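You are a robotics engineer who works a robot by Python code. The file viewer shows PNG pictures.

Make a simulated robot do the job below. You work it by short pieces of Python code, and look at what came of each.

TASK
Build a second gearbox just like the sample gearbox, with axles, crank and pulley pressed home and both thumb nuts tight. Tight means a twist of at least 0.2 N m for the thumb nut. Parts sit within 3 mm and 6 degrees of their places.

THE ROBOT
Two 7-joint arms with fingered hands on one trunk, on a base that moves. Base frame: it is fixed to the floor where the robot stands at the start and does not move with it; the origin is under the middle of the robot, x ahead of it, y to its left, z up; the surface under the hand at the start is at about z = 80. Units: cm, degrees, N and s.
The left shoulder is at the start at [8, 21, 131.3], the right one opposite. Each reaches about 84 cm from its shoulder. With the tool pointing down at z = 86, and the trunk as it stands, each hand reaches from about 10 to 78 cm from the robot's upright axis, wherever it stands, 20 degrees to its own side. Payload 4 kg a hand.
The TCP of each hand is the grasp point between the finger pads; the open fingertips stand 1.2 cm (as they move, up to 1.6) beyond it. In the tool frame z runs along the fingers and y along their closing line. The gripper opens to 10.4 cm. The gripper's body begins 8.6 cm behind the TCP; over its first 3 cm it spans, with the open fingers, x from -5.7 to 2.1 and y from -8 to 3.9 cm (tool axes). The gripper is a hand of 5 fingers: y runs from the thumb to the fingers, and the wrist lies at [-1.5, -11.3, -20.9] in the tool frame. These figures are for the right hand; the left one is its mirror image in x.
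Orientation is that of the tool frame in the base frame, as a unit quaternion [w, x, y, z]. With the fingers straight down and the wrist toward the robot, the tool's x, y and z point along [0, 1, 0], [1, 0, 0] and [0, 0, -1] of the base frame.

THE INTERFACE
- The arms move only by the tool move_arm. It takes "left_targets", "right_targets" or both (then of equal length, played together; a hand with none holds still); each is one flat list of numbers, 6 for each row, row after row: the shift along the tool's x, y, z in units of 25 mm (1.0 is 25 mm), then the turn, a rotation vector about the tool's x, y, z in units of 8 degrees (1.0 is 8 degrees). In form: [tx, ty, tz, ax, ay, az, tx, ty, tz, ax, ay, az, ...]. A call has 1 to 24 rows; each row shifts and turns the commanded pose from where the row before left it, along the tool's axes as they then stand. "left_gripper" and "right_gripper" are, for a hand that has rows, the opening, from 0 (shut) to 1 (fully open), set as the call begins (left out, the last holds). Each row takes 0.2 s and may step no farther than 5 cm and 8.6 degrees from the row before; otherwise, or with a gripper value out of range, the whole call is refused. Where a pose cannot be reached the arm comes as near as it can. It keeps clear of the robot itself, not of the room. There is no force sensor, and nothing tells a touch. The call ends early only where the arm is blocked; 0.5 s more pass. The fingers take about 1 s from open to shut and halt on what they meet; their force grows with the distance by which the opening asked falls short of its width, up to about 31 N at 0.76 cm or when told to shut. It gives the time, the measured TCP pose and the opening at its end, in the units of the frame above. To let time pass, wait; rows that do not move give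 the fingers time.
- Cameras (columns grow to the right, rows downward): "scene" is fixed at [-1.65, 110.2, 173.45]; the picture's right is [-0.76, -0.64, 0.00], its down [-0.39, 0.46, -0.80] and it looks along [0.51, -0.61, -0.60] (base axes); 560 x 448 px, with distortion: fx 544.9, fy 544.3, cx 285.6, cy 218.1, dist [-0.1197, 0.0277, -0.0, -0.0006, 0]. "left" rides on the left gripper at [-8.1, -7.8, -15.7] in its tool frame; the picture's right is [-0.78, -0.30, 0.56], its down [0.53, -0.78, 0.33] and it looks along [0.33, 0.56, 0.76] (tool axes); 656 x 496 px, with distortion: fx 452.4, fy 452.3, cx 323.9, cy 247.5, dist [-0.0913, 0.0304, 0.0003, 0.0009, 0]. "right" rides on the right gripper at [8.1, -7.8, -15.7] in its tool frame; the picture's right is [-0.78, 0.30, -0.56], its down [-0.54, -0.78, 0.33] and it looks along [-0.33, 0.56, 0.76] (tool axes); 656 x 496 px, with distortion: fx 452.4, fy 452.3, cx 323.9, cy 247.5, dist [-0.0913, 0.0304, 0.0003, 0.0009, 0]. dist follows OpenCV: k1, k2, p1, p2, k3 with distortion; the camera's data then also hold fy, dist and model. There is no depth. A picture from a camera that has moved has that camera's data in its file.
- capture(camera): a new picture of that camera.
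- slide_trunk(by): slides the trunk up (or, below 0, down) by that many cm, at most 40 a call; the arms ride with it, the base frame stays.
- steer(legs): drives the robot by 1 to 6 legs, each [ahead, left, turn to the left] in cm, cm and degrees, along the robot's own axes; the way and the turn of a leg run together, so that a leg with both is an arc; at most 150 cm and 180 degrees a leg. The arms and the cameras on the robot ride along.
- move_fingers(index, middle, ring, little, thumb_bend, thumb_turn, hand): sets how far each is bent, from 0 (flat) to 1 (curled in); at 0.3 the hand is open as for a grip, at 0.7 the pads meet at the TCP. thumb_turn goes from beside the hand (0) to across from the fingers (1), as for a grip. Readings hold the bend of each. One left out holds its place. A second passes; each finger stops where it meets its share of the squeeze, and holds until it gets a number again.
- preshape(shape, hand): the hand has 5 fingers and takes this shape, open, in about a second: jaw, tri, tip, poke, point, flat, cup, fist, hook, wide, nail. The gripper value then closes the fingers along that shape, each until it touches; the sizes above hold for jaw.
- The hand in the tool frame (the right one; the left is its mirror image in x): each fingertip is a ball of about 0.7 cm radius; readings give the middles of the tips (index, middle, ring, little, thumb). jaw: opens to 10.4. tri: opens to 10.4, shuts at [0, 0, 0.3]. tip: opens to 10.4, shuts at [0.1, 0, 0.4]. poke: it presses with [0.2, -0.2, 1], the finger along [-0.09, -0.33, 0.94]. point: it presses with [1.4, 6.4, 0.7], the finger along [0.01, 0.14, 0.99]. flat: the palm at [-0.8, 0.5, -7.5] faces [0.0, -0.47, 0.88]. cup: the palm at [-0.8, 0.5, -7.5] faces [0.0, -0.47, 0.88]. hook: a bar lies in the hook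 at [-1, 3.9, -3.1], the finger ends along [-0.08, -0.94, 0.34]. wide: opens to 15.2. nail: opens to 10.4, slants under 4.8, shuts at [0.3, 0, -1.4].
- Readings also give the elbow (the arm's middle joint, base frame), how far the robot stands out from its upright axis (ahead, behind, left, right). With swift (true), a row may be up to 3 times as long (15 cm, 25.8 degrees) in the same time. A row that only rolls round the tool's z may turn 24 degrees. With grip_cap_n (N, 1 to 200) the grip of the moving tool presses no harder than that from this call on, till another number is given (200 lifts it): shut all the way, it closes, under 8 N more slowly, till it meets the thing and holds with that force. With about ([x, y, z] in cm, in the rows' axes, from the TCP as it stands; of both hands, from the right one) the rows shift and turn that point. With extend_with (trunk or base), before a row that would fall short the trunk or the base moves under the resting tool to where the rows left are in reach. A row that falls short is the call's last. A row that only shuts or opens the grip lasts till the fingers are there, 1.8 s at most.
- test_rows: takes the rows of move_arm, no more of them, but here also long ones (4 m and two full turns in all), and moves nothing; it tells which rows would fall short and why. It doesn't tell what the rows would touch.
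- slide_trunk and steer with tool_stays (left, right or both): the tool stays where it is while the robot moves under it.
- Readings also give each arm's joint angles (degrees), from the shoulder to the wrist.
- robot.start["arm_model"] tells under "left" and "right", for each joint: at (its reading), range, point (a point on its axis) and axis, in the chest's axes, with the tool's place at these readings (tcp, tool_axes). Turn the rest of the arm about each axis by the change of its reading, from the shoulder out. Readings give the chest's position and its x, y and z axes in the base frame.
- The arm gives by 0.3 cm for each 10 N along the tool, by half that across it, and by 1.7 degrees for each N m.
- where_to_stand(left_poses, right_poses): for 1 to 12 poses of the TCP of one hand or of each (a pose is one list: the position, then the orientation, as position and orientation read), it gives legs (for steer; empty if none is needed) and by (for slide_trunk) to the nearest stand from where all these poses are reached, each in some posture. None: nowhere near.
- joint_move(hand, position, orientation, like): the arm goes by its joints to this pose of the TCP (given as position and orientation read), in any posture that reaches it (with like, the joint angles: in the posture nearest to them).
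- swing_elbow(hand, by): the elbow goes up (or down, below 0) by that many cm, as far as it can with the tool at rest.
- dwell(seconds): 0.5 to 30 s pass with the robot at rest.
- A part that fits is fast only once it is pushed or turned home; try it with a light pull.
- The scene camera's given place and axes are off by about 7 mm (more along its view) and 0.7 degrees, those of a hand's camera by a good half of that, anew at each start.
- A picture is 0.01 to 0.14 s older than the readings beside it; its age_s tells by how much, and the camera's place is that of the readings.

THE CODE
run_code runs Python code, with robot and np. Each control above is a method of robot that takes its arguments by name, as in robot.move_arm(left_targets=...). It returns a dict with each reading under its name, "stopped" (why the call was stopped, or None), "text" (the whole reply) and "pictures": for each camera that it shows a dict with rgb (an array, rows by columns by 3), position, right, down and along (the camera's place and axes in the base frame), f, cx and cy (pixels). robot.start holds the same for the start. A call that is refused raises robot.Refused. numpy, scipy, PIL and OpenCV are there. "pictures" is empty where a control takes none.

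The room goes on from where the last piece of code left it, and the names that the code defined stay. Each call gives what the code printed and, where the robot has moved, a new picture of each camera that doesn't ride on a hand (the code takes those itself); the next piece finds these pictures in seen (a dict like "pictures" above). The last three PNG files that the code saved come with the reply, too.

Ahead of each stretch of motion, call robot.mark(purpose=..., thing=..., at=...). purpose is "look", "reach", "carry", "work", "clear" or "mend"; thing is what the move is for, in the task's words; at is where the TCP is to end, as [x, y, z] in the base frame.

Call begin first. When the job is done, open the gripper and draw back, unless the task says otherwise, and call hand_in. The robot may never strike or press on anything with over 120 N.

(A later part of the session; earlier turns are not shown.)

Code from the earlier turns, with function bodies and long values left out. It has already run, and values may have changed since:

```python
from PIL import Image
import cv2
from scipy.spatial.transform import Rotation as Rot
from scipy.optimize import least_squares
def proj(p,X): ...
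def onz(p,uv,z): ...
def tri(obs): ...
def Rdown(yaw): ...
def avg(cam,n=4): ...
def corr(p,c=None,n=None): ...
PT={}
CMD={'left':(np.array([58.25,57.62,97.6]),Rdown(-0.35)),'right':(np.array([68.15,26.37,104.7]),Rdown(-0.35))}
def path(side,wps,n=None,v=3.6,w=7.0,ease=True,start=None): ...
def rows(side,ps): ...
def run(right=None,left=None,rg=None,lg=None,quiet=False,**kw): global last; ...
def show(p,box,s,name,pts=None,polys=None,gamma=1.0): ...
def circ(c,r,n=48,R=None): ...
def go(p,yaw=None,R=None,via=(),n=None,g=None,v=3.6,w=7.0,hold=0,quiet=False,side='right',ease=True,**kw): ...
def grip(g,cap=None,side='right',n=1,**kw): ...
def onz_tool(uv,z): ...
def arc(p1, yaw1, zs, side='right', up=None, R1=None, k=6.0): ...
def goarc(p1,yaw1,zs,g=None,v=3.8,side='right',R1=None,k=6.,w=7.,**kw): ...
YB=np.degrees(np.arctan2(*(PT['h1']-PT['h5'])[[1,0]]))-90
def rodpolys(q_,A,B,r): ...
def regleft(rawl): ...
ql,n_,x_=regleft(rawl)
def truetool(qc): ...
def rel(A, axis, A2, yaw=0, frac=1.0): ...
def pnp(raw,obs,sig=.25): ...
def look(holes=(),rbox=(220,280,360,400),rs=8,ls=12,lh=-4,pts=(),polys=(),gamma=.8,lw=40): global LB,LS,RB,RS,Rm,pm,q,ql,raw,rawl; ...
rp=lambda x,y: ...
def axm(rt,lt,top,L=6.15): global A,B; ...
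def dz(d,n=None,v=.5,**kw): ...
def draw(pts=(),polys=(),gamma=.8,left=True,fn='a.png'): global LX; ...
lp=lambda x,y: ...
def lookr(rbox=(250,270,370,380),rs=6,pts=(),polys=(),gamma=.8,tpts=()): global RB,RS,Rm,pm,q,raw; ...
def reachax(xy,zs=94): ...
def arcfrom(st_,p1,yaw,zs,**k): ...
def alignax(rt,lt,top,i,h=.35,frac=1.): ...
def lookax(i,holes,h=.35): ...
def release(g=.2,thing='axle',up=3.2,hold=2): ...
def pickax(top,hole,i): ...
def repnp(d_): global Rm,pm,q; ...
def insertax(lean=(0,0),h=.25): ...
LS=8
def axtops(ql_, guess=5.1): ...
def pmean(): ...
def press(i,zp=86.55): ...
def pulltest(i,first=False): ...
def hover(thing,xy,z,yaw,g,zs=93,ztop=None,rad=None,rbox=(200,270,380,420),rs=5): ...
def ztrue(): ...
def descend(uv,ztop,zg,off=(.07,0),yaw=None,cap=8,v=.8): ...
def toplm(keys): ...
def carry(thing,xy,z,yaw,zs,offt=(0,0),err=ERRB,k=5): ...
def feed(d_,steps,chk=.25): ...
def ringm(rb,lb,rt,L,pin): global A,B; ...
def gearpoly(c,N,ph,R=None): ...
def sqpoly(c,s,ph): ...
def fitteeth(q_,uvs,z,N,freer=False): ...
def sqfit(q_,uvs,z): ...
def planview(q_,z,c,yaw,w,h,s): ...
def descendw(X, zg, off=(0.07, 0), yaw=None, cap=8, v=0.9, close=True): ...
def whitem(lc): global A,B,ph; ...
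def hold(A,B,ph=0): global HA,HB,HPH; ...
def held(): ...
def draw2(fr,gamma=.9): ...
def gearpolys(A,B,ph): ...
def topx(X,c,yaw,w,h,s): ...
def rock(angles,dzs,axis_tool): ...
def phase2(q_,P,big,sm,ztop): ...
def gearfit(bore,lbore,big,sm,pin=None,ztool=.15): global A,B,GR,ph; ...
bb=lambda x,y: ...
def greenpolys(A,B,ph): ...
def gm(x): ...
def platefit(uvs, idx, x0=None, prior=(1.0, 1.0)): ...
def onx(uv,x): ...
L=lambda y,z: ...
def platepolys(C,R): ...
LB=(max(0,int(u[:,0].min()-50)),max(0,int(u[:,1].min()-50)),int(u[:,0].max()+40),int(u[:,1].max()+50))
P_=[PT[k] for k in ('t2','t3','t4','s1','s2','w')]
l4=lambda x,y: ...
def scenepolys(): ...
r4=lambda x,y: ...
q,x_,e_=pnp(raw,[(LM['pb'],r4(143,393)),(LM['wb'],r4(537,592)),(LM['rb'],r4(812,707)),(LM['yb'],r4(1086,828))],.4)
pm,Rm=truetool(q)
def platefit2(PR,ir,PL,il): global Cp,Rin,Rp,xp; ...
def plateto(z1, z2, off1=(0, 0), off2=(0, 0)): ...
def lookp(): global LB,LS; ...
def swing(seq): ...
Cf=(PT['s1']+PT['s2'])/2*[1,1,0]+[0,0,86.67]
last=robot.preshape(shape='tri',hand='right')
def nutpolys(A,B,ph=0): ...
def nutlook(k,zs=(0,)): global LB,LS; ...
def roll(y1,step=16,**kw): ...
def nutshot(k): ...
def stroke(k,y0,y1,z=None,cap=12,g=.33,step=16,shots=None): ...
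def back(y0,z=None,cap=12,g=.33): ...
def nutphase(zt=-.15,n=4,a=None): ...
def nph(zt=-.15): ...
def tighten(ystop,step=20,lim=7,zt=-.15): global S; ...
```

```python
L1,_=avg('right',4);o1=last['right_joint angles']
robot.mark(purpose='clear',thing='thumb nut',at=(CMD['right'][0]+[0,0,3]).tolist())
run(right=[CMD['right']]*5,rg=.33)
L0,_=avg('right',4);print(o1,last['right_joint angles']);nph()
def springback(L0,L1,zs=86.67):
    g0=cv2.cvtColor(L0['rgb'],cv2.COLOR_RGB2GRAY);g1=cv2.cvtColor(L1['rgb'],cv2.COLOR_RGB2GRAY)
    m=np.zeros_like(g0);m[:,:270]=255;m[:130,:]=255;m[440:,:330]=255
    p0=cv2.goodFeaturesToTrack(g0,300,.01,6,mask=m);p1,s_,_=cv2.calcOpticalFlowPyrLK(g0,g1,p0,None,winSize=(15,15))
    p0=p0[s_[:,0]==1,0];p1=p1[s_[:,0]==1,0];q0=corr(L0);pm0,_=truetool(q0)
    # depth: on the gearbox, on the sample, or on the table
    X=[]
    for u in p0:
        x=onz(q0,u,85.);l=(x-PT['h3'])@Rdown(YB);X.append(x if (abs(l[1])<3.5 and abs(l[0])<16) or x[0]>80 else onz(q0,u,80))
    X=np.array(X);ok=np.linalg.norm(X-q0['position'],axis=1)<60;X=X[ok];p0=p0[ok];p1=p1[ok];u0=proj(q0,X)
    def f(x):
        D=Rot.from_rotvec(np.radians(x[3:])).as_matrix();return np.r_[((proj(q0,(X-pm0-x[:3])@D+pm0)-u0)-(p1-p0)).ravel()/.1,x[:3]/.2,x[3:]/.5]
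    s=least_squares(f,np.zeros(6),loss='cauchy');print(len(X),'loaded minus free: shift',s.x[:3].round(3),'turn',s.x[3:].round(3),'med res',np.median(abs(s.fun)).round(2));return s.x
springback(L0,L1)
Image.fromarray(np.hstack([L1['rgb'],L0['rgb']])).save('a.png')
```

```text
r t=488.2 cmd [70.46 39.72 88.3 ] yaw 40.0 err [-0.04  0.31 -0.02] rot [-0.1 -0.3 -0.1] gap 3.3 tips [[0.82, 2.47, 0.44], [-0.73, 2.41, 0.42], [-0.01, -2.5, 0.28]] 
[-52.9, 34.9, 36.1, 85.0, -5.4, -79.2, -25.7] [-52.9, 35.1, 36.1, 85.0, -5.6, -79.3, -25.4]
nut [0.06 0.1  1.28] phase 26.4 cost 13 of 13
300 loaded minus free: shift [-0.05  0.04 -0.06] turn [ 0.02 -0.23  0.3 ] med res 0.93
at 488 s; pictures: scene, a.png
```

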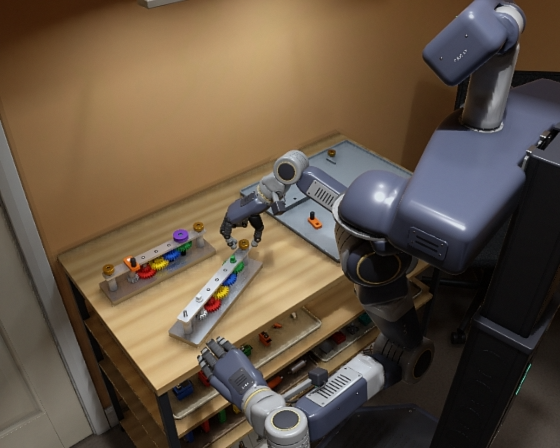

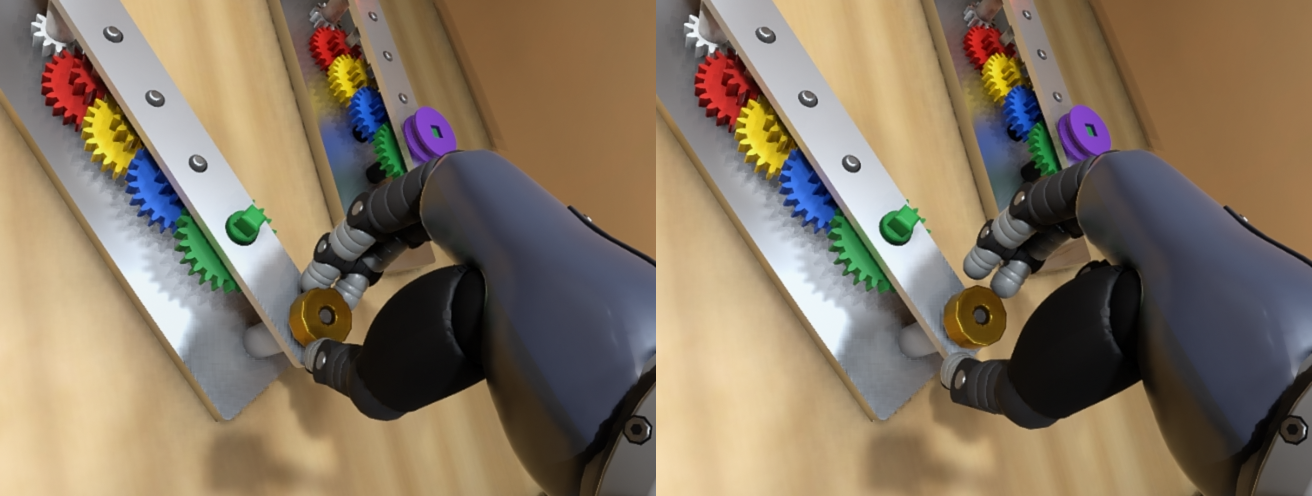

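```python
robot.mark(purpose='work',thing='thumb nut',at=CMD['right'][0].tolist())
grip(0,cap=200,n=2);p0,im0=nph()
roll(-10,step=14)
Ls=[]
for i in range(6):
    r_=robot.capture(camera='right');a=dict(r_['pictures']['right']);a['cam']='right';Ls.append(a);print(r_.get('time_s'),end=' ')
p1,im1=nph();print('nut angle',(p0-40)%30,(p1+10)%30)
springback(Ls[-1],Ls[0]);Image.fromarray(np.hstack([im0,im1])).save('a.png')
```

```text
r t=489.5 cmd [70.46 39.72 88.3 ] yaw 40.0 err [-0.12  0.12 -0.13] rot [-0.1 -0.3 -0.1] gap 1.43 tips [[1.14, 1.37, 0.44], [-0.61, 1.52, 0.23], [-0.31, -1.57, 0.2]] 
nut [0.13 0.13 1.28] phase 26.3 cost 31 of 31
r t=491.1 cmd [70.46 39.72 88.3 ] yaw -10.0 err [-0.28  0.18 -0.13] rot [-0.1 -0.2  0.9] gap 1.12 tips [[1.12, 1.35, 0.41], [-1.11, 1.2, 0.16], [-1.08, -1.37, 0.14]] 
None None None None None None nut [-0.05  0.13  1.26] phase 27.1 cost 34 of 34
nut angle 16.3 7.100000000000001
300 loaded minus free: shift [-0.01  0.    0.02] turn [-0.01  0.03 -0.01] med res 1.56
at 491 s; pictures: scene, a.png
```

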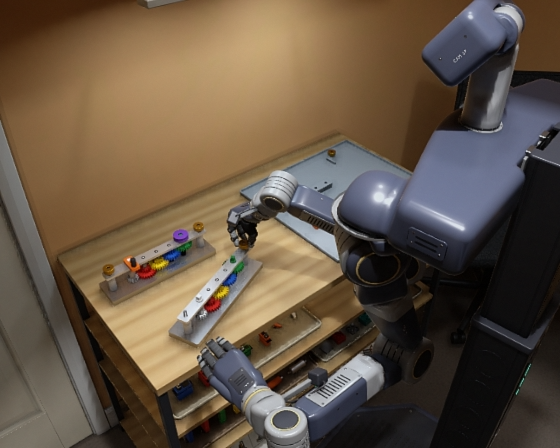

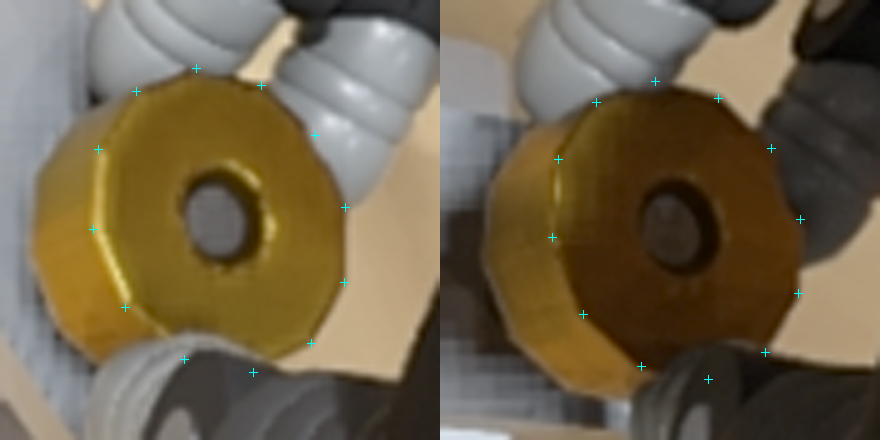

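```python
L1,_=avg('right',3)
robot.mark(purpose='clear',thing='thumb nut',at=(CMD['right'][0]+[0,0,3]).tolist())
run(right=[CMD['right']]*5,rg=.36)
L0,_=avg('right',4);p2,im=nph();print('nut angle',(p2+10)%30)
x_=springback(L0,L1);print('twist N m',x_[5]/1.7)
look(rbox=(0,100,420,420),rs=2,ls=2,lw=40)
show(ql,(290,45,607,246),4,'b.png',proj(ql,P_),[proj(ql,x) for x in platepolys(Cf,Rdown(YB))[:2]],gamma=.8);
```

```text
r t=493.1 cmd [70.46 39.72 88.3 ] yaw -10.0 err [-0.26  0.11  0.  ] rot [-0.3 -0.2  0. ] gap 3.89 tips [[0.91, 2.61, 0.41], [-0.81, 2.63, 0.36], [0.01, -2.73, 0.34]] 
nut [0.14 0.05 1.27] phase 26.4 cost 5 of 5
nut angle 6.399999999999999
298 loaded minus free: shift [-0.01  0.12 -0.11] turn [ 0.4  -0.16  1.06] med res 2.86
twist N m 0.6232595348109573
pm [70.24 39.9  88.25] left reg 9
at 493 s; pictures: scene, a.png, b.png
```

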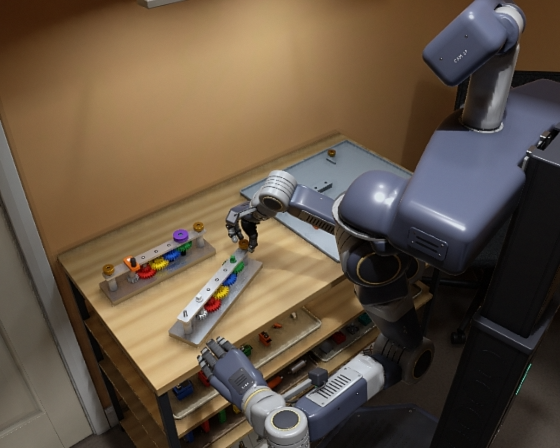

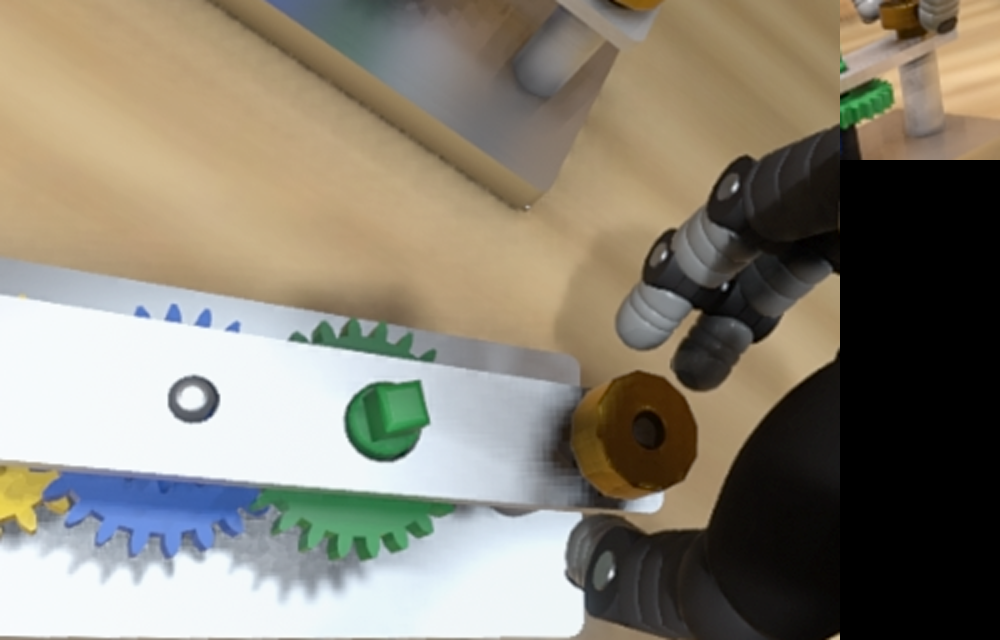

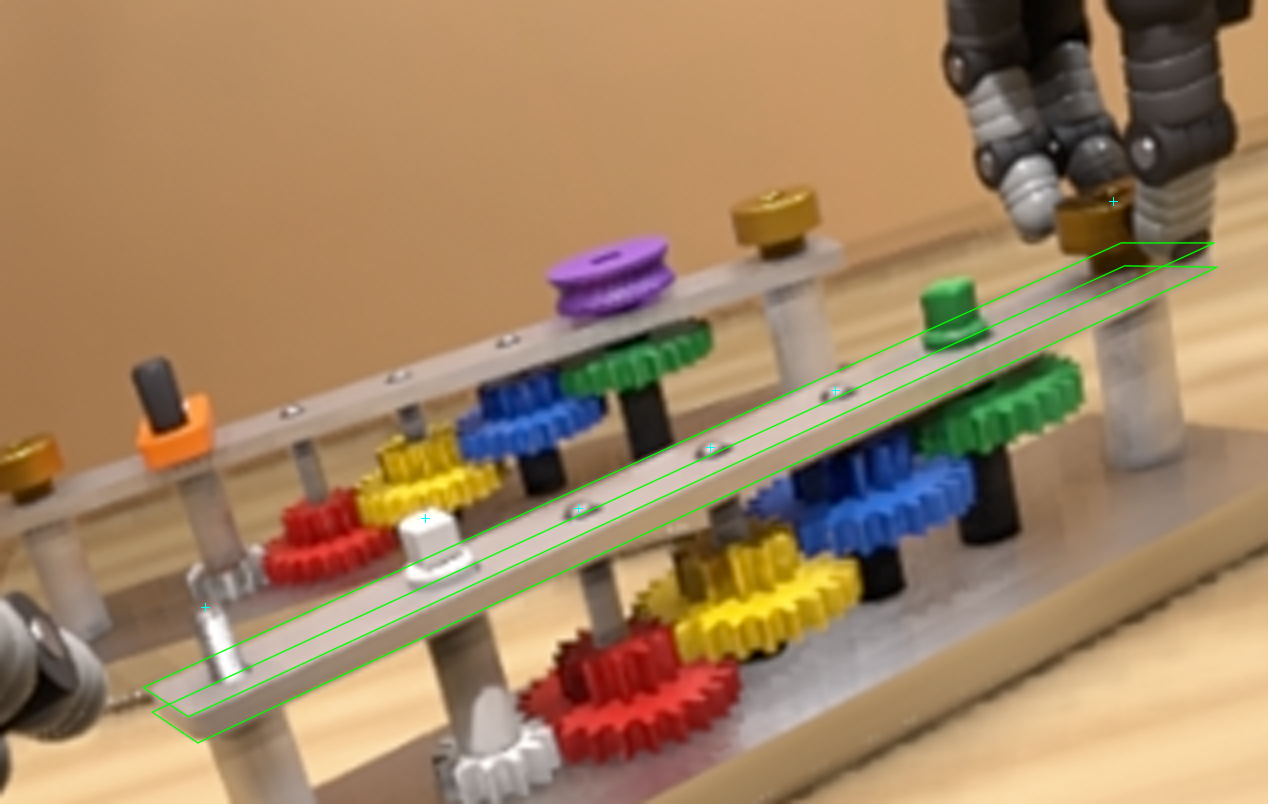

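```python
tp=PT['s1']+[.25,-.15,.3]
for ys in (range(30,146,5),range(30,-60,-5)):
    ps=[(CMD['right'][0]+[0,0,5],Rdown(0)),(tp+[0,0,4],Rdown(30))]+[(tp,Rdown(y)) for y in list(ys)[:22]]
    r_=robot.test_rows(right_targets=rows('right',ps));print(r_['text'][:260])
c,R=CMD['right'];run(right=[(c+[0,0,z],R) for z in (.6,2.)],quiet=True)
hover('thumb nut',(85.85,-17.8),84.9,0,.38,zs=92,ztop=82.05,rad=1.3,rbox=(220,260,380,400),rs=5)
```

```text
right hand would fall short: row 20, 21, 22, 23, 24 (row 20: joint 4 at its end (1 is at the shoulder); short by 0.2 cm and 6.0 degrees; no clear posture reaches the last pose from here; it does with the base 7.1 cm ahead and 7.1 to the left; it does with the 
right hand would fall short: row 13, 14, 15, 16, 17, 18, 19, 20 (row 13: joint 4 at its end (1 is at the shoulder); short by 0.1 cm and 5.0 degrees; no clear posture reaches the last pose from here; it does with the base 14.1 cm ahead and 14.1 to the left; wit
r t=499.2 cmd [ 85.85 -17.8   84.9 ] yaw 0.0 err [-0.08  0.05  0.19] rot [-0.1 -0.4 -0.2] gap 3.98 tips [[0.91, 2.61, 0.41], [-0.81, 2.65, 0.44], [0.04, -2.82, 0.34]] 
pm [ 85.76 -17.69  85.22]
at 499 s; pictures: scene, a.png
```

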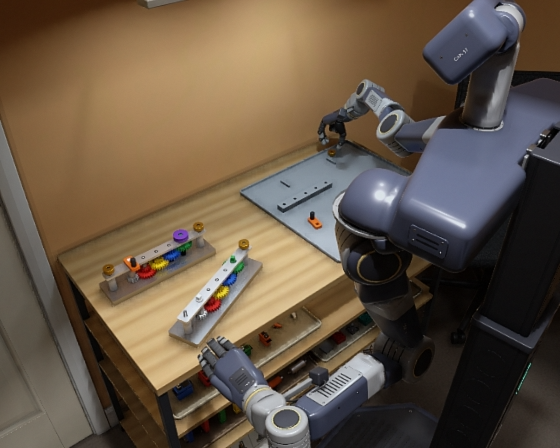

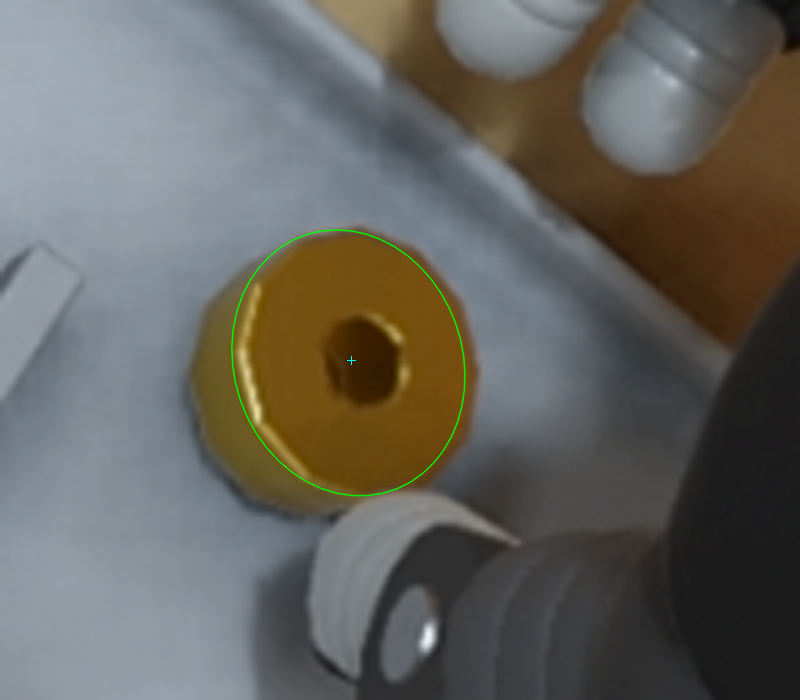

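```python
Xn=onz(q,rp(363,361),82.05);print(Xn)
for u in [(300,10),(480,155),(600,255),(720,360)]: print('wall top',onz(q,rp(*u),81.2))
for u in [(270,50),(440,180),(600,310)]: print('wall foot',onz(q,rp(*u),80.25))
```

```text
[ 85.9  -17.92  82.05]
wall top [ 89.4  -16.18  81.2 ]
wall top [ 89.09 -18.73  81.2 ]
wall top [ 88.83 -20.53  81.2 ]
wall top [ 88.5  -22.42  81.2 ]
wall foot [ 89.35 -16.36  80.25]
wall foot [ 89.1  -18.81  80.25]
wall foot [ 88.77 -21.27  80.25]
at 499 s; pictures: none, as the robot has not moved
```

```python
robot.mark(purpose='reach',thing='thumb nut',at=[Xn[0],Xn[1],82.1])
zt=ztrue();c,R=CMD['right'];t=onz_tool(proj(q,Xn)[0],zt-82.05);R2=Rdown(-45)
p=c+R@[t[0],t[1],0]-R2@[0,.08,0];p[2]=82.1+c[2]-zt
ps=[(c+(p-c)*[min(1,2*f),min(1,2*f),h],Rdown(y)) for f,h,y in [(.1,.03,-6),(.25,.08,-14),(.4,.15,-22),(.5,.25,-30),(.5,.38,-38),(.5,.55,-45),(.5,.8,-45),(.5,1,-45)]]
print(robot.test_rows(right_targets=rows('right',ps))['text'][:100])
run(right=ps,rg=.345);lookr(rbox=(220,250,400,400),rs=4)
```

```text
every row is in reach
right fingertips at the last pose, as now bent (base frame): [[88.2, -18.9, 81
r t=501.2 cmd [ 85.84 -17.9   81.93] yaw -45.0 err [0.06 0.09 0.58] rot [-0.3 -0.5  0.3] gap 3.56 tips [[0.85, 2.36, 0.47], [-1.0, 2.49, 0.47], [-0.02, -2.66, 0.33]] 
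pm [ 85.99 -17.82  82.6 ]
at 501 s; pictures: scene, a.png
```

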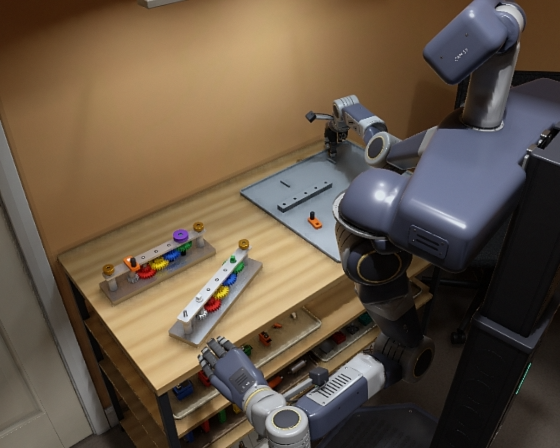

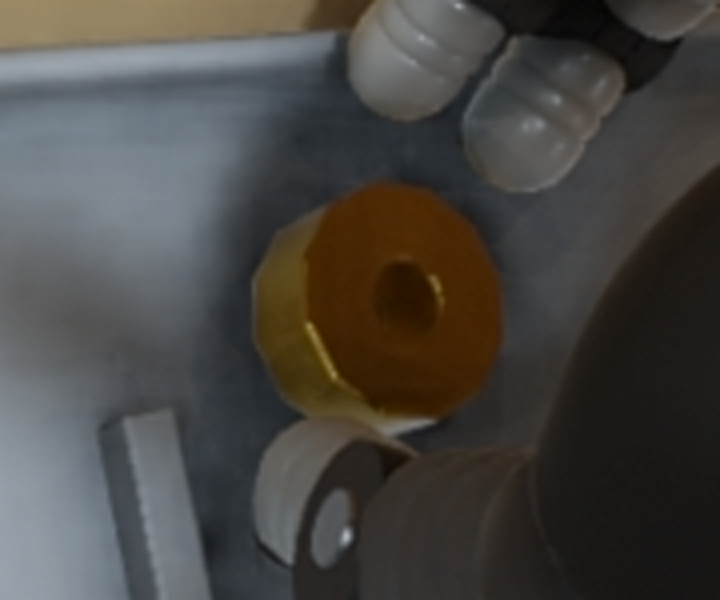

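```python
zt=82.58
print('nut',onz_tool(rp(408,297),zt-82.05))
for u in [(50,72),(200,57),(330,46)]: print('wall top',onz_tool(rp(*u),zt-81.25))
for u in [(50,125),(200,108)]: print('wall foot',onz_tool(rp(*u),zt-80.25))
for u in [(122,417),(172,408),(160,595),(208,590)]: print('rail top',onz_tool(rp(*u),zt-81.05),onz(q,rp(*u),81.05))
print(last['right_joint angles'])
show(q,(150,180,480,470),3,'a.png',gamma=.55);
```

```text
nut [-0.26 -0.03  0.53]
wall top [4.25 0.43 1.33]
wall top [2.8  1.58 1.33]
wall top [1.4  2.66 1.33]
wall foot [3.76 0.38 2.33]
wall foot [2.24 1.58 2.33]
rail top [ 1.91 -2.43  1.53] [ 85.63 -14.77  81.05]
rail top [ 1.43 -2.08  1.53] [ 85.54 -15.35  81.05]
rail top [ 0.78 -3.87  1.53] [ 83.81 -14.54  81.05]
rail top [ 0.3  -3.6   1.53] [ 83.66 -15.07  81.05]
[16.7, 60.8, 37.6, 27.0, -41.9, -46.4, 16.0]
at 501 s; pictures: a.png
```

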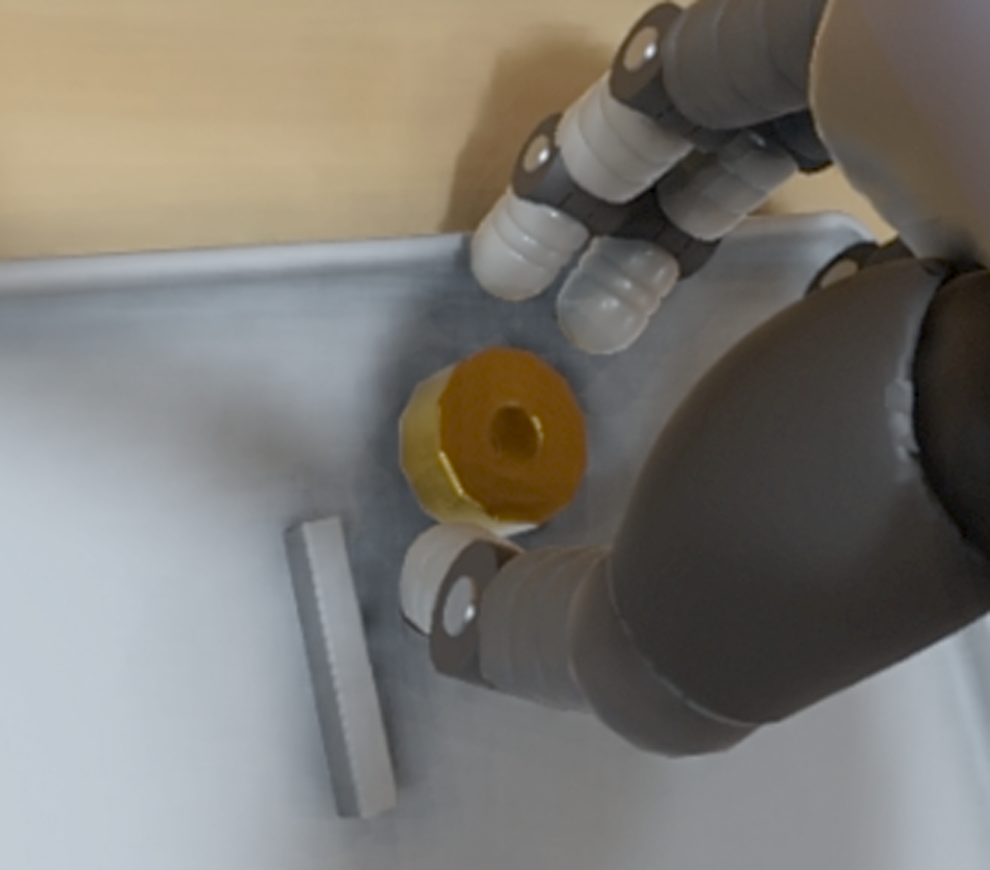

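```python
c,R=CMD['right'];R2=Rdown(-51);p=c+R@[-.24,-.1,0];p[2]=82.0
ps=[(c+[0,0,.5],R),(np.r_[(c[:2]+p[:2])/2,82.55],Rdown(-48)),(np.r_[p[:2],82.55],R2),(np.r_[p[:2],82.55],R2),(np.r_[p[:2],82.3],R2),(p,R2)]
print(robot.test_rows(right_targets=rows('right',ps))['text'][:60])
robot.mark(purpose='mend',thing='thumb nut',at=p.tolist())
run(right=ps[:1],quiet=True);run(right=ps[1:],rg=.3)
if last['right_position'][2]-82.0<.38: grip(0,cap=12,n=3)
lookr(rbox=(220,250,400,400),rs=4)
```

```text
every row is in reach
right fingertips at the last pose, as 
r t=503.0 cmd [ 85.6 -18.   82. ] yaw -51.0 err [-0.1   0.11  0.32] rot [-0.1 -0.1  0. ] gap 2.99 tips [[0.85, 2.28, 0.43], [-0.88, 2.19, 0.38], [0.01, -2.45, 0.3]] 
r t=504.6 cmd [ 85.6 -18.   82. ] yaw -51.0 err [-0.12  0.11  0.29] rot [-0.1 -0.1  0. ] gap 1.91 tips [[0.92, 1.61, 0.43], [-0.94, 1.49, 0.4], [-0.01, -1.8, 0.32]] 
pm [ 85.61 -17.78  82.33]
at 505 s; pictures: scene, a.png
```

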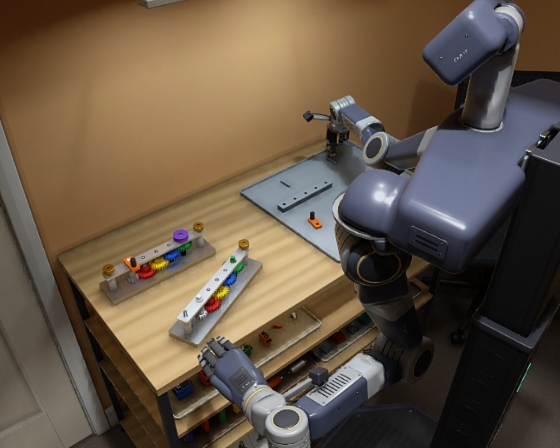

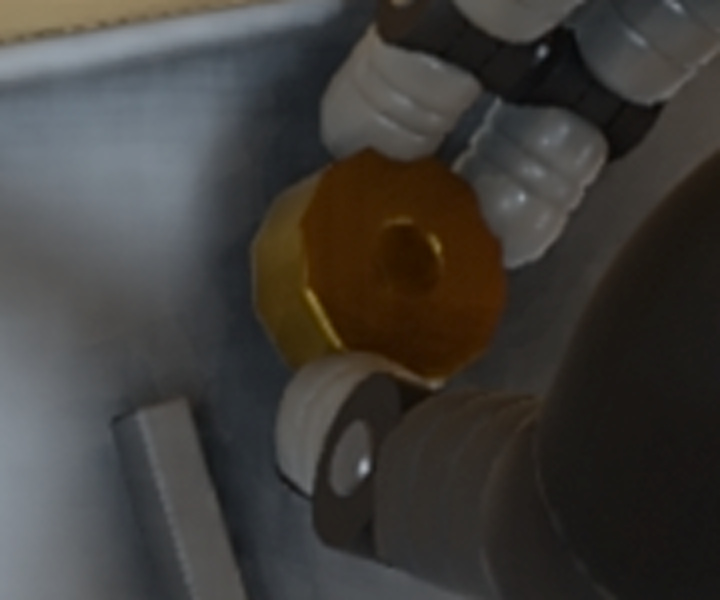

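```python
robot.mark(purpose='carry',thing='thumb nut',at=[64.9,64.0,91.3])
dz(1.3,n=2);lookr(rbox=(220,250,400,400),rs=4)
```

```text
r t=505.5 cmd [ 85.6 -18.   83.3] yaw -51.0 err [-0.1   0.17  0.32] rot [-0.1 -0.1  0. ] gap 1.91 tips [[0.92, 1.61, 0.43], [-0.94, 1.49, 0.4], [-0.01, -1.8, 0.32]] 
pm [ 85.43 -17.69  83.54]
at 505 s; pictures: scene, a.png
```

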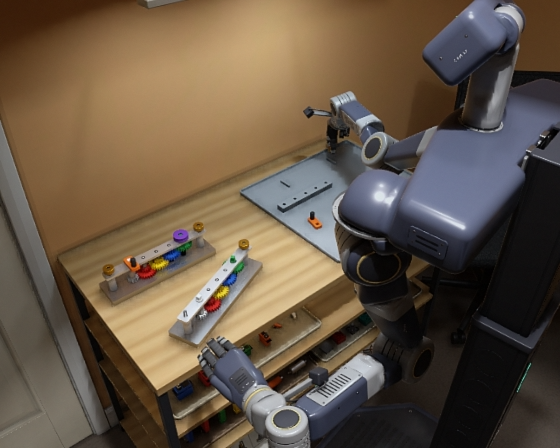

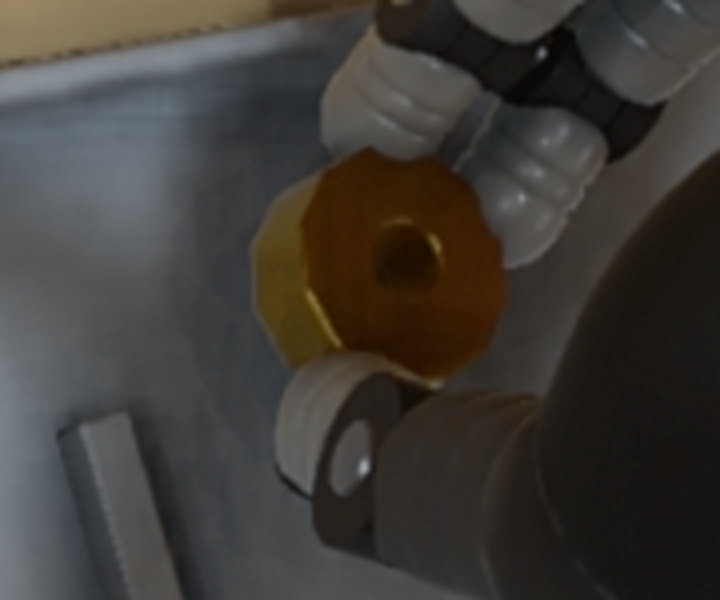

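```python
tp=np.r_[PT['s1'][:2],91.25]-Rdown(92)@[0,.05,0]-np.array([-.28,.2,0])
ps=path('right',arc(tp,92,94.5,k=6),v=3.8,w=7)
print(len(ps),robot.test_rows(right_targets=rows('right',ps[1::2]+ps[-1:]))['text'][:300])
robot.mark(purpose='carry',thing='thumb nut',at=tp.tolist())
goarc(tp,92,94.5,k=6)
look(rbox=(130,220,400,496),rs=3,ls=9,lh=-2,lw=45,pts=[PT[k] for k in ('t2','t3','w','s1','p1')]);print(last['right_elbow'],last['right_joint angles'])
```

```text
29 every row is in reach
right fingertips at the last pose, as now bent (base frame): [[63.7, 65.7, 90.7], [65.5, 65.6, 90.7], [67.1, 63.7, 97.6], [68.3, 63.8, 98.1], [64.7, 62.3, 90.8]]
r t=512.8 cmd [64.88 63.92 91.25] yaw 92.0 err [-0.17  0.24 -0.39] rot [-0.2 -0.6  0.2] gap 1.66 tips [[0.8, 1.64, 0.54], [-0.83, 1.39, 0.38], [-0.01, -1.8, 0.32]] 
pm [64.46 64.06 90.87] left reg 8
[43.49, 34.08, 107.1] [-51.6, 65.5, 20.4, 31.8, 10.5, -72.7, -54.8]
at 513 s; pictures: scene, a.png
```

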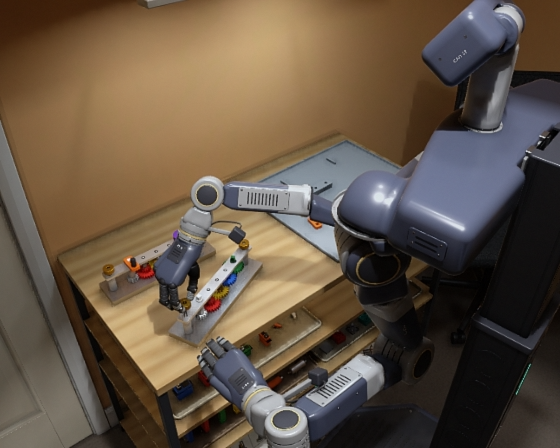

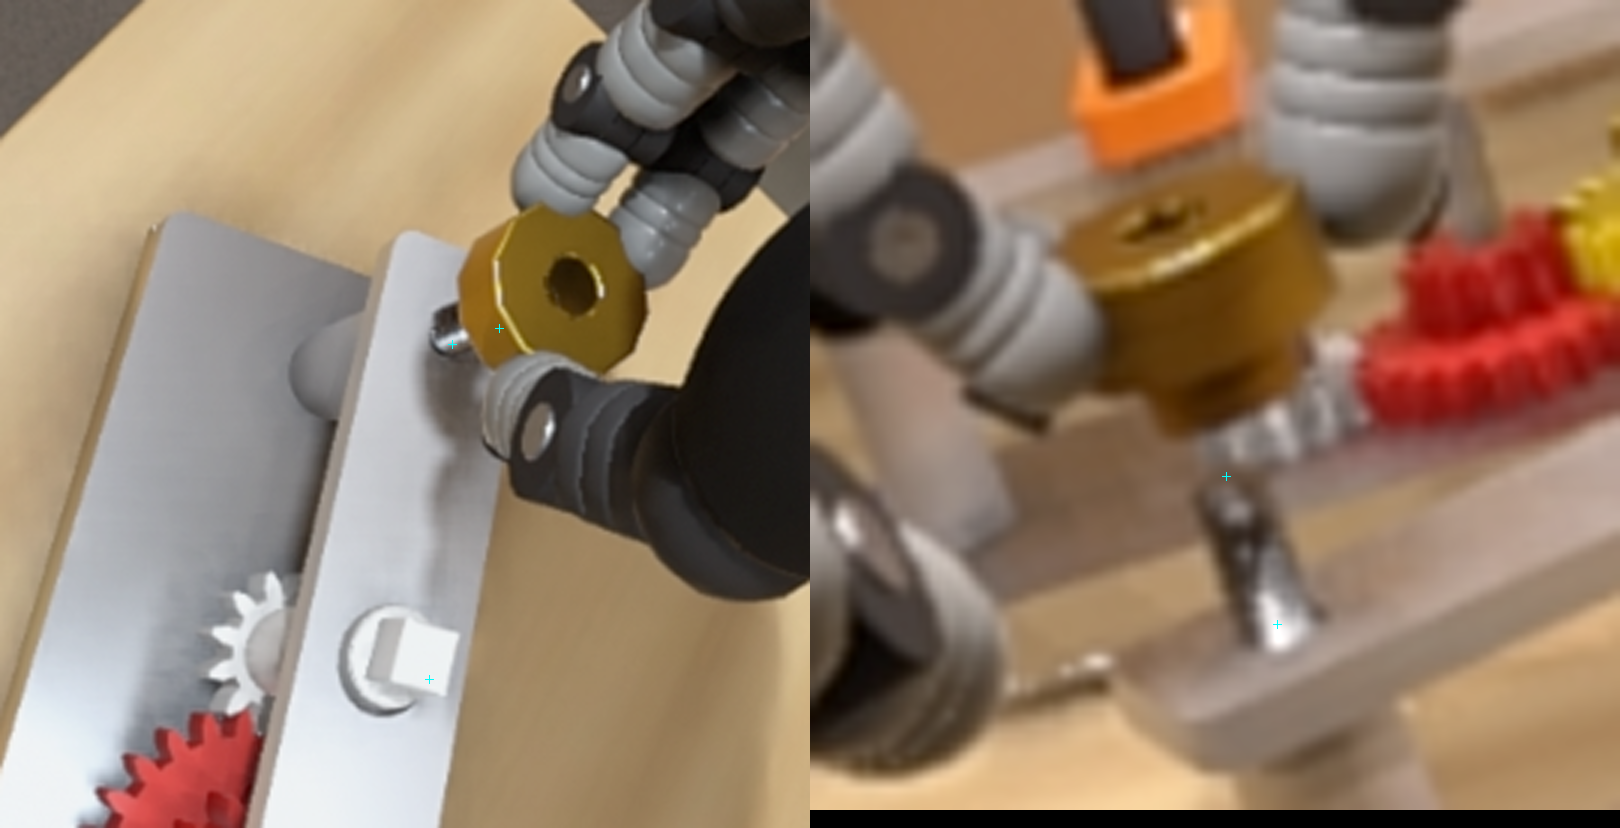

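```python
repnp({'w':(426,657),'p1':(451,332),tuple(PT['h1']*[1,1,0]+[0,0,86.67]):(385,661)})
B,e=tri([(q,rp(573,287)),(ql,lp(1165,220))]);print(B-PT['s1'],e,Rm.T@(B-pm))
A=B-np.array([0,0,1.8]);RB=(260,270,370,380);RS=7
draw([PT['s1']],nutpolys(A,B)+[circ(PT['s1'],.4),circ(PT['p1'],.45)])
```

```text
pnp [ 0.04  0.18 -0.1  -0.04  0.01 -0.05] [[-0.0, 1.7], [-0.3, -0.3], [0.3, -0.1]] pm [64.57 63.87 90.91]
[-0.14 -0.21  2.51] [[-0.5, 0.5], [-0.4, -0.1]] [0.11 0.09 0.19]
at 513 s; pictures: a.png
```

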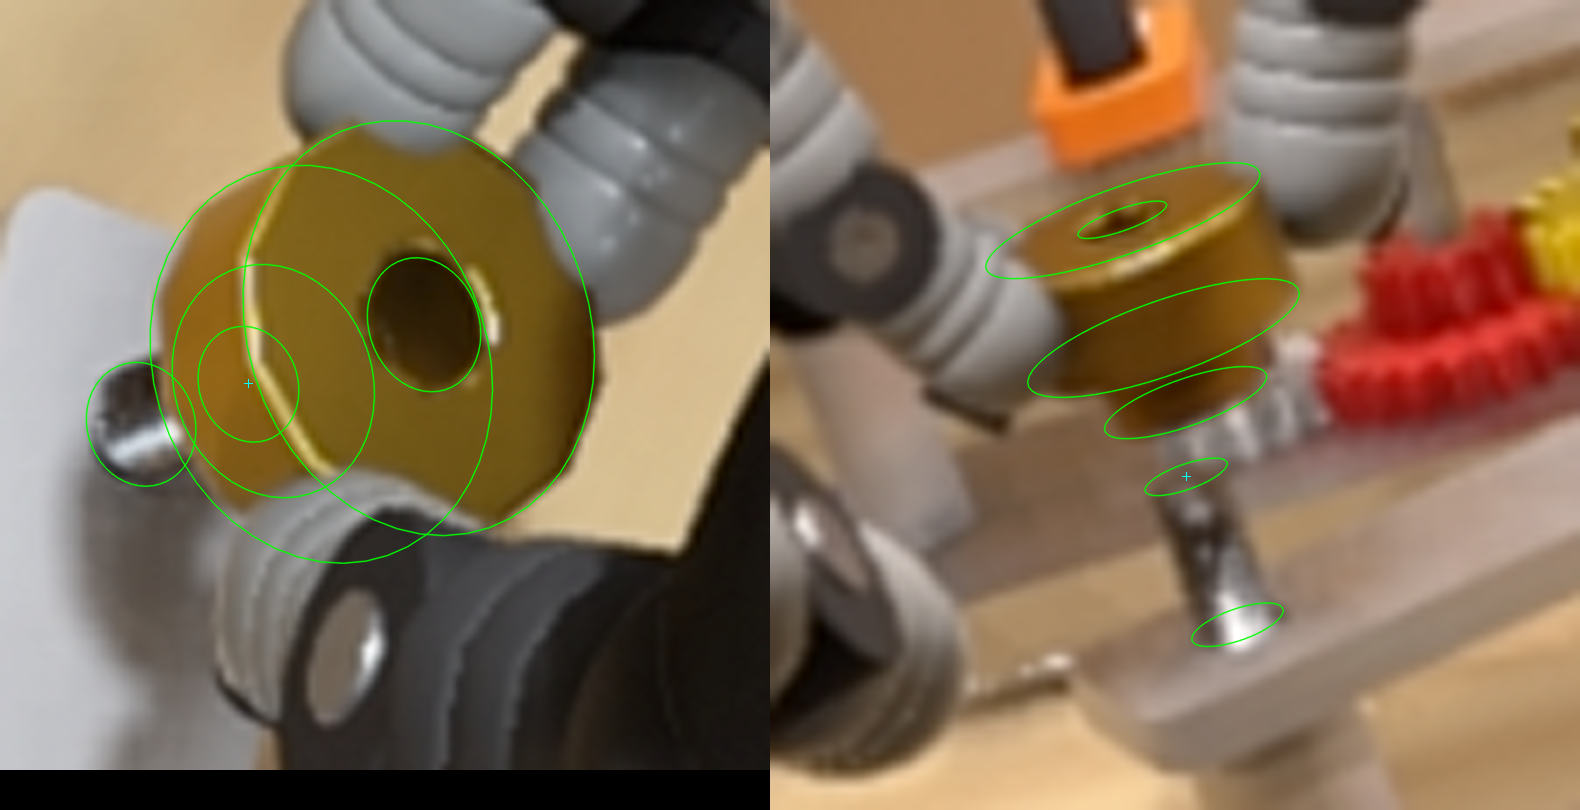

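```python
A=A+[.02,.03,0];B=B+[.02,.03,0];hold(A,B);p,R=rel(A,[0,0,1],PT['s1']+[0,0,.22])
robot.mark(purpose='carry',thing='thumb nut',at=(p-[0,0,1.3]).tolist())
go(p,R=R,n=2)
look(rbox=(130,220,400,496),rs=3,ls=9,lh=-2,lw=45)
draw([PT[k] for k in ('w','s1')],nutpolys(*held())+[circ(PT['p1'],.45),circ(PT['h1']*[1,1,0]+[0,0,86.67],.8)]);print(held()[0]-PT['s1'])
```

```text
r t=514.1 cmd [65.   64.1  90.76] yaw 92.0 err [-0.4   0.11 -0.29] rot [-0.3 -0.5  0.1] gap 1.85 tips [[0.81, 1.61, 0.33], [-0.87, 1.4, 0.33], [-0.01, -1.8, 0.32]] 
pm [64.55 64.27 90.66] left reg 8
[-0.15  0.23  0.46]
at 514 s; pictures: scene, a.png
```

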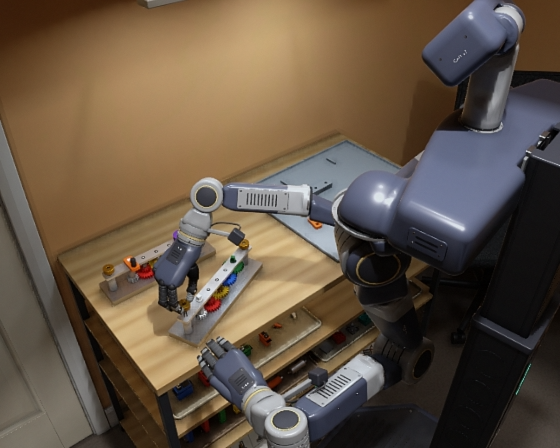

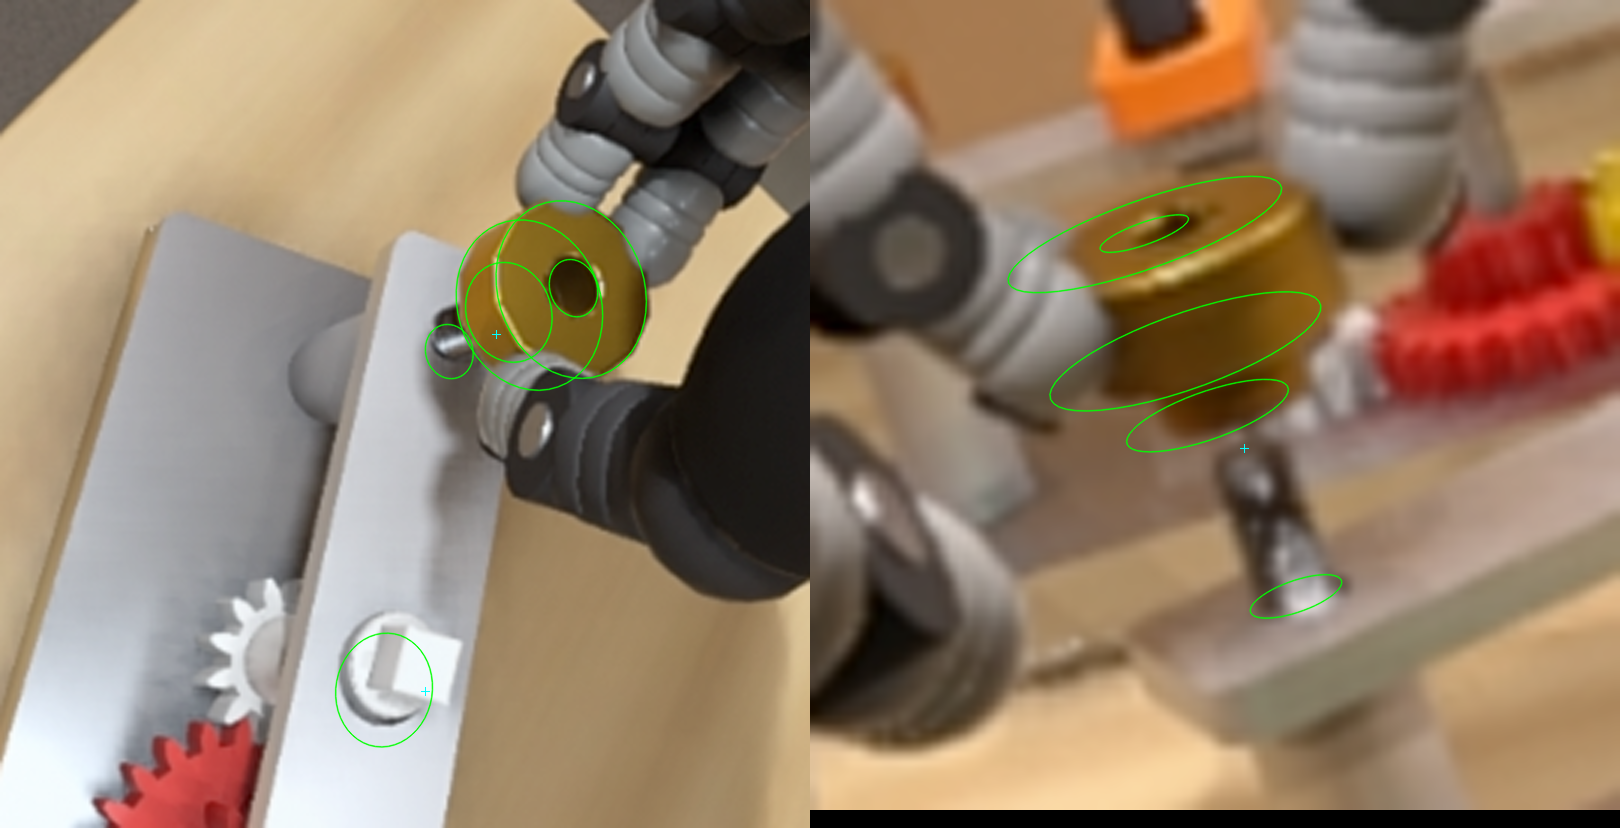

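```python
PT['wp']=PT['h1']*[1,1,0]+[0,0,86.67]
repnp({'w':(428,666),'p1':(451,335),'wp':(386,669)})
B,e=tri([(q,rp(574,287)),(ql,lp(1172,221))]);print(B-PT['s1'],e,held()[1]-PT['s1'])
```

```text
pnp [-0.01  0.23 -0.14 -0.05 -0.01 -0.01] [[-0.2, 1.4], [-0.1, -0.2], [0.3, -0.1]] pm [64.63 64.   90.68]
[-0.05 -0.04  2.26] [[-0.3, 0.3], [-0.2, -0.0]] [-0.06 -0.05  2.28]
at 514 s; pictures: none, as the robot has not moved
```

```python
e0=pmean()[2]-CMD['right'][0][2];print(e0)
ok=feed([.05,.03,0],[.3,.55,.8,1.0],chk=e0+.25)
if ok: feed([0,0,0],[.25,.5,.68])
def nutlook(k):
    global LB,LS
    look(rbox=(230,230,400,400),rs=4,ls=10,lh=-2,lw=40)
    u=proj(ql,PT[k]-[0,0,.2])[0].round().astype(int);LB=(int(u[0]-40),int(u[1]-38),int(u[0]+40),int(u[1]+38));LS=9
    P0=PT[k]*[1,1,0]+[0,0,86.67];side=np.cross(P0-ql['position'],[0,0,1]);side/=np.linalg.norm(side)
    pts=[P0+[0,0,z] for z in np.arange(0,3.6,.5)]
    draw2(lambda c:[proj(c,np.array([x-side*.06,x+side*.06])) for x in pts]+[proj(c,circ(P0,.78))] if c is ql else [])
nutlook('s1')
```

```text
-0.19387423881957488
r t=515.4 cmd [65.05 64.13 89.76] yaw 92.0 err [-0.4   0.23  0.01] rot [-0.3 -0.5  0.2] gap 1.85 tips [[0.81, 1.61, 0.33], [-0.87, 1.4, 0.33], [-0.01, -1.8, 0.32]] 
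ez -0.06
r t=516.6 cmd [65.05 64.13 89.08] yaw 92.0 err [-0.4   0.18 -0.05] rot [-0.1 -0.5  0.2] gap 1.86 tips [[0.81, 1.61, 0.33], [-0.9, 1.52, 0.4], [-0.01, -1.8, 0.32]] 
ez -0.06
pm [64.62 64.24 89.01] left reg 8
at 517 s; pictures: scene, a.png
```

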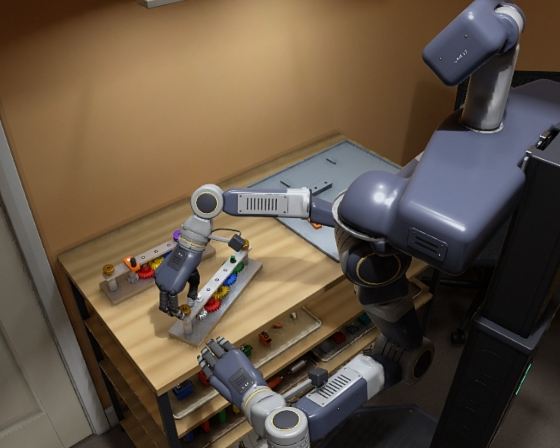

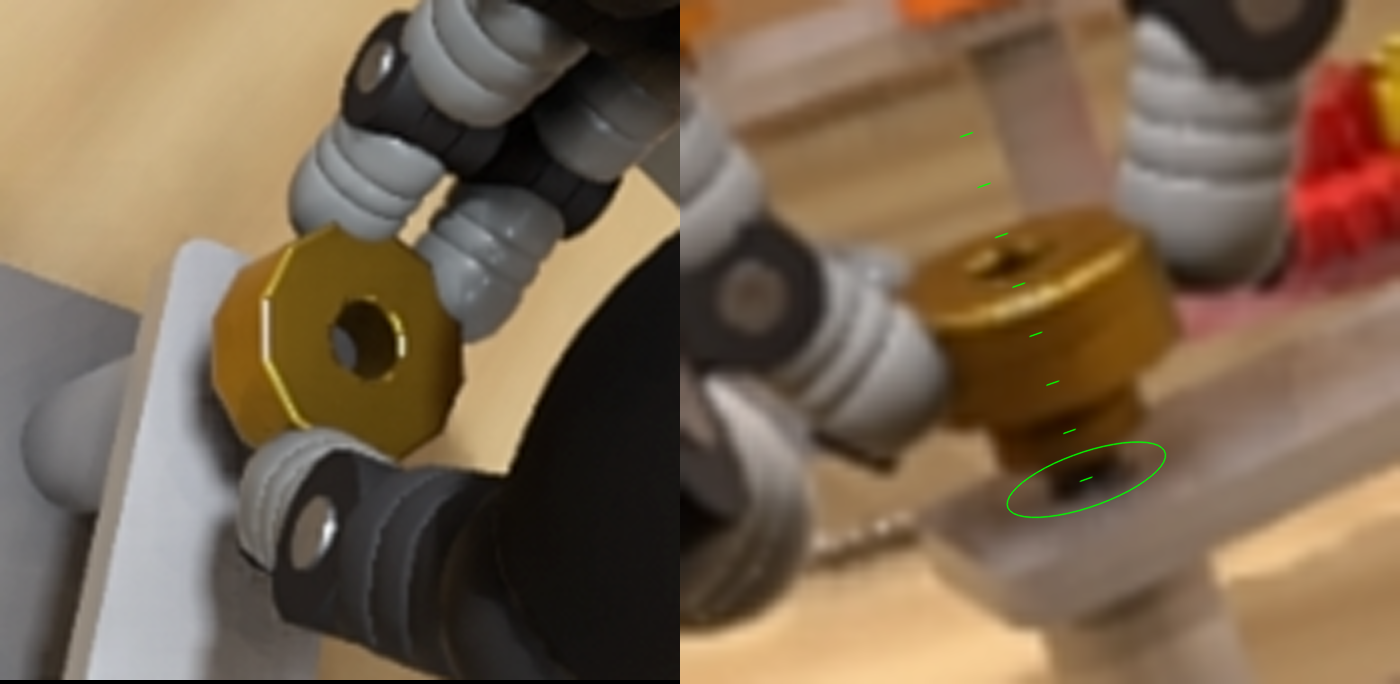

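```python
robot.mark(purpose='work',thing='thumb nut',at=CMD['right'][0].tolist())
c,R=CMD['right'];c2=c+[-.06,.05,-.14];f=np.array([.05,.15,.28,.42,.56,.7,.83,.94,1])
def rowsok(ps): return robot.test_rows(right_targets=rows('right',ps))['text'][:80]
ps=[(c+(c2-c)*.6,Rdown(87)),(c2,Rdown(80))]+[(c2,Rdown(y)) for y in (66,52,38,24,10,-1,-8)]
print(rowsok(ps));run(right=ps);nutlook('s1');print(last['right_joint angles']);nph(.1);
```

```text
every row is in reach
right fingertips at the last pose, as now bent (base frame
r t=518.8 cmd [64.99 64.18 88.94] yaw -8.0 err [-0.48 -0.07 -0.07] rot [-0.3  0.2  0.1] gap 1.69 tips [[0.91, 1.4, 0.4], [-0.88, 1.39, 0.38], [-0.14, -1.86, 0.34]] 
pm [64.5  64.19 89.01] left reg 9
[-65.8, 70.4, 14.7, 17.4, -49.5, -75.5, 74.6]
nut [0.06 0.   1.28] phase 16.7 cost 39 of 39
at 519 s; pictures: scene, a.png
```

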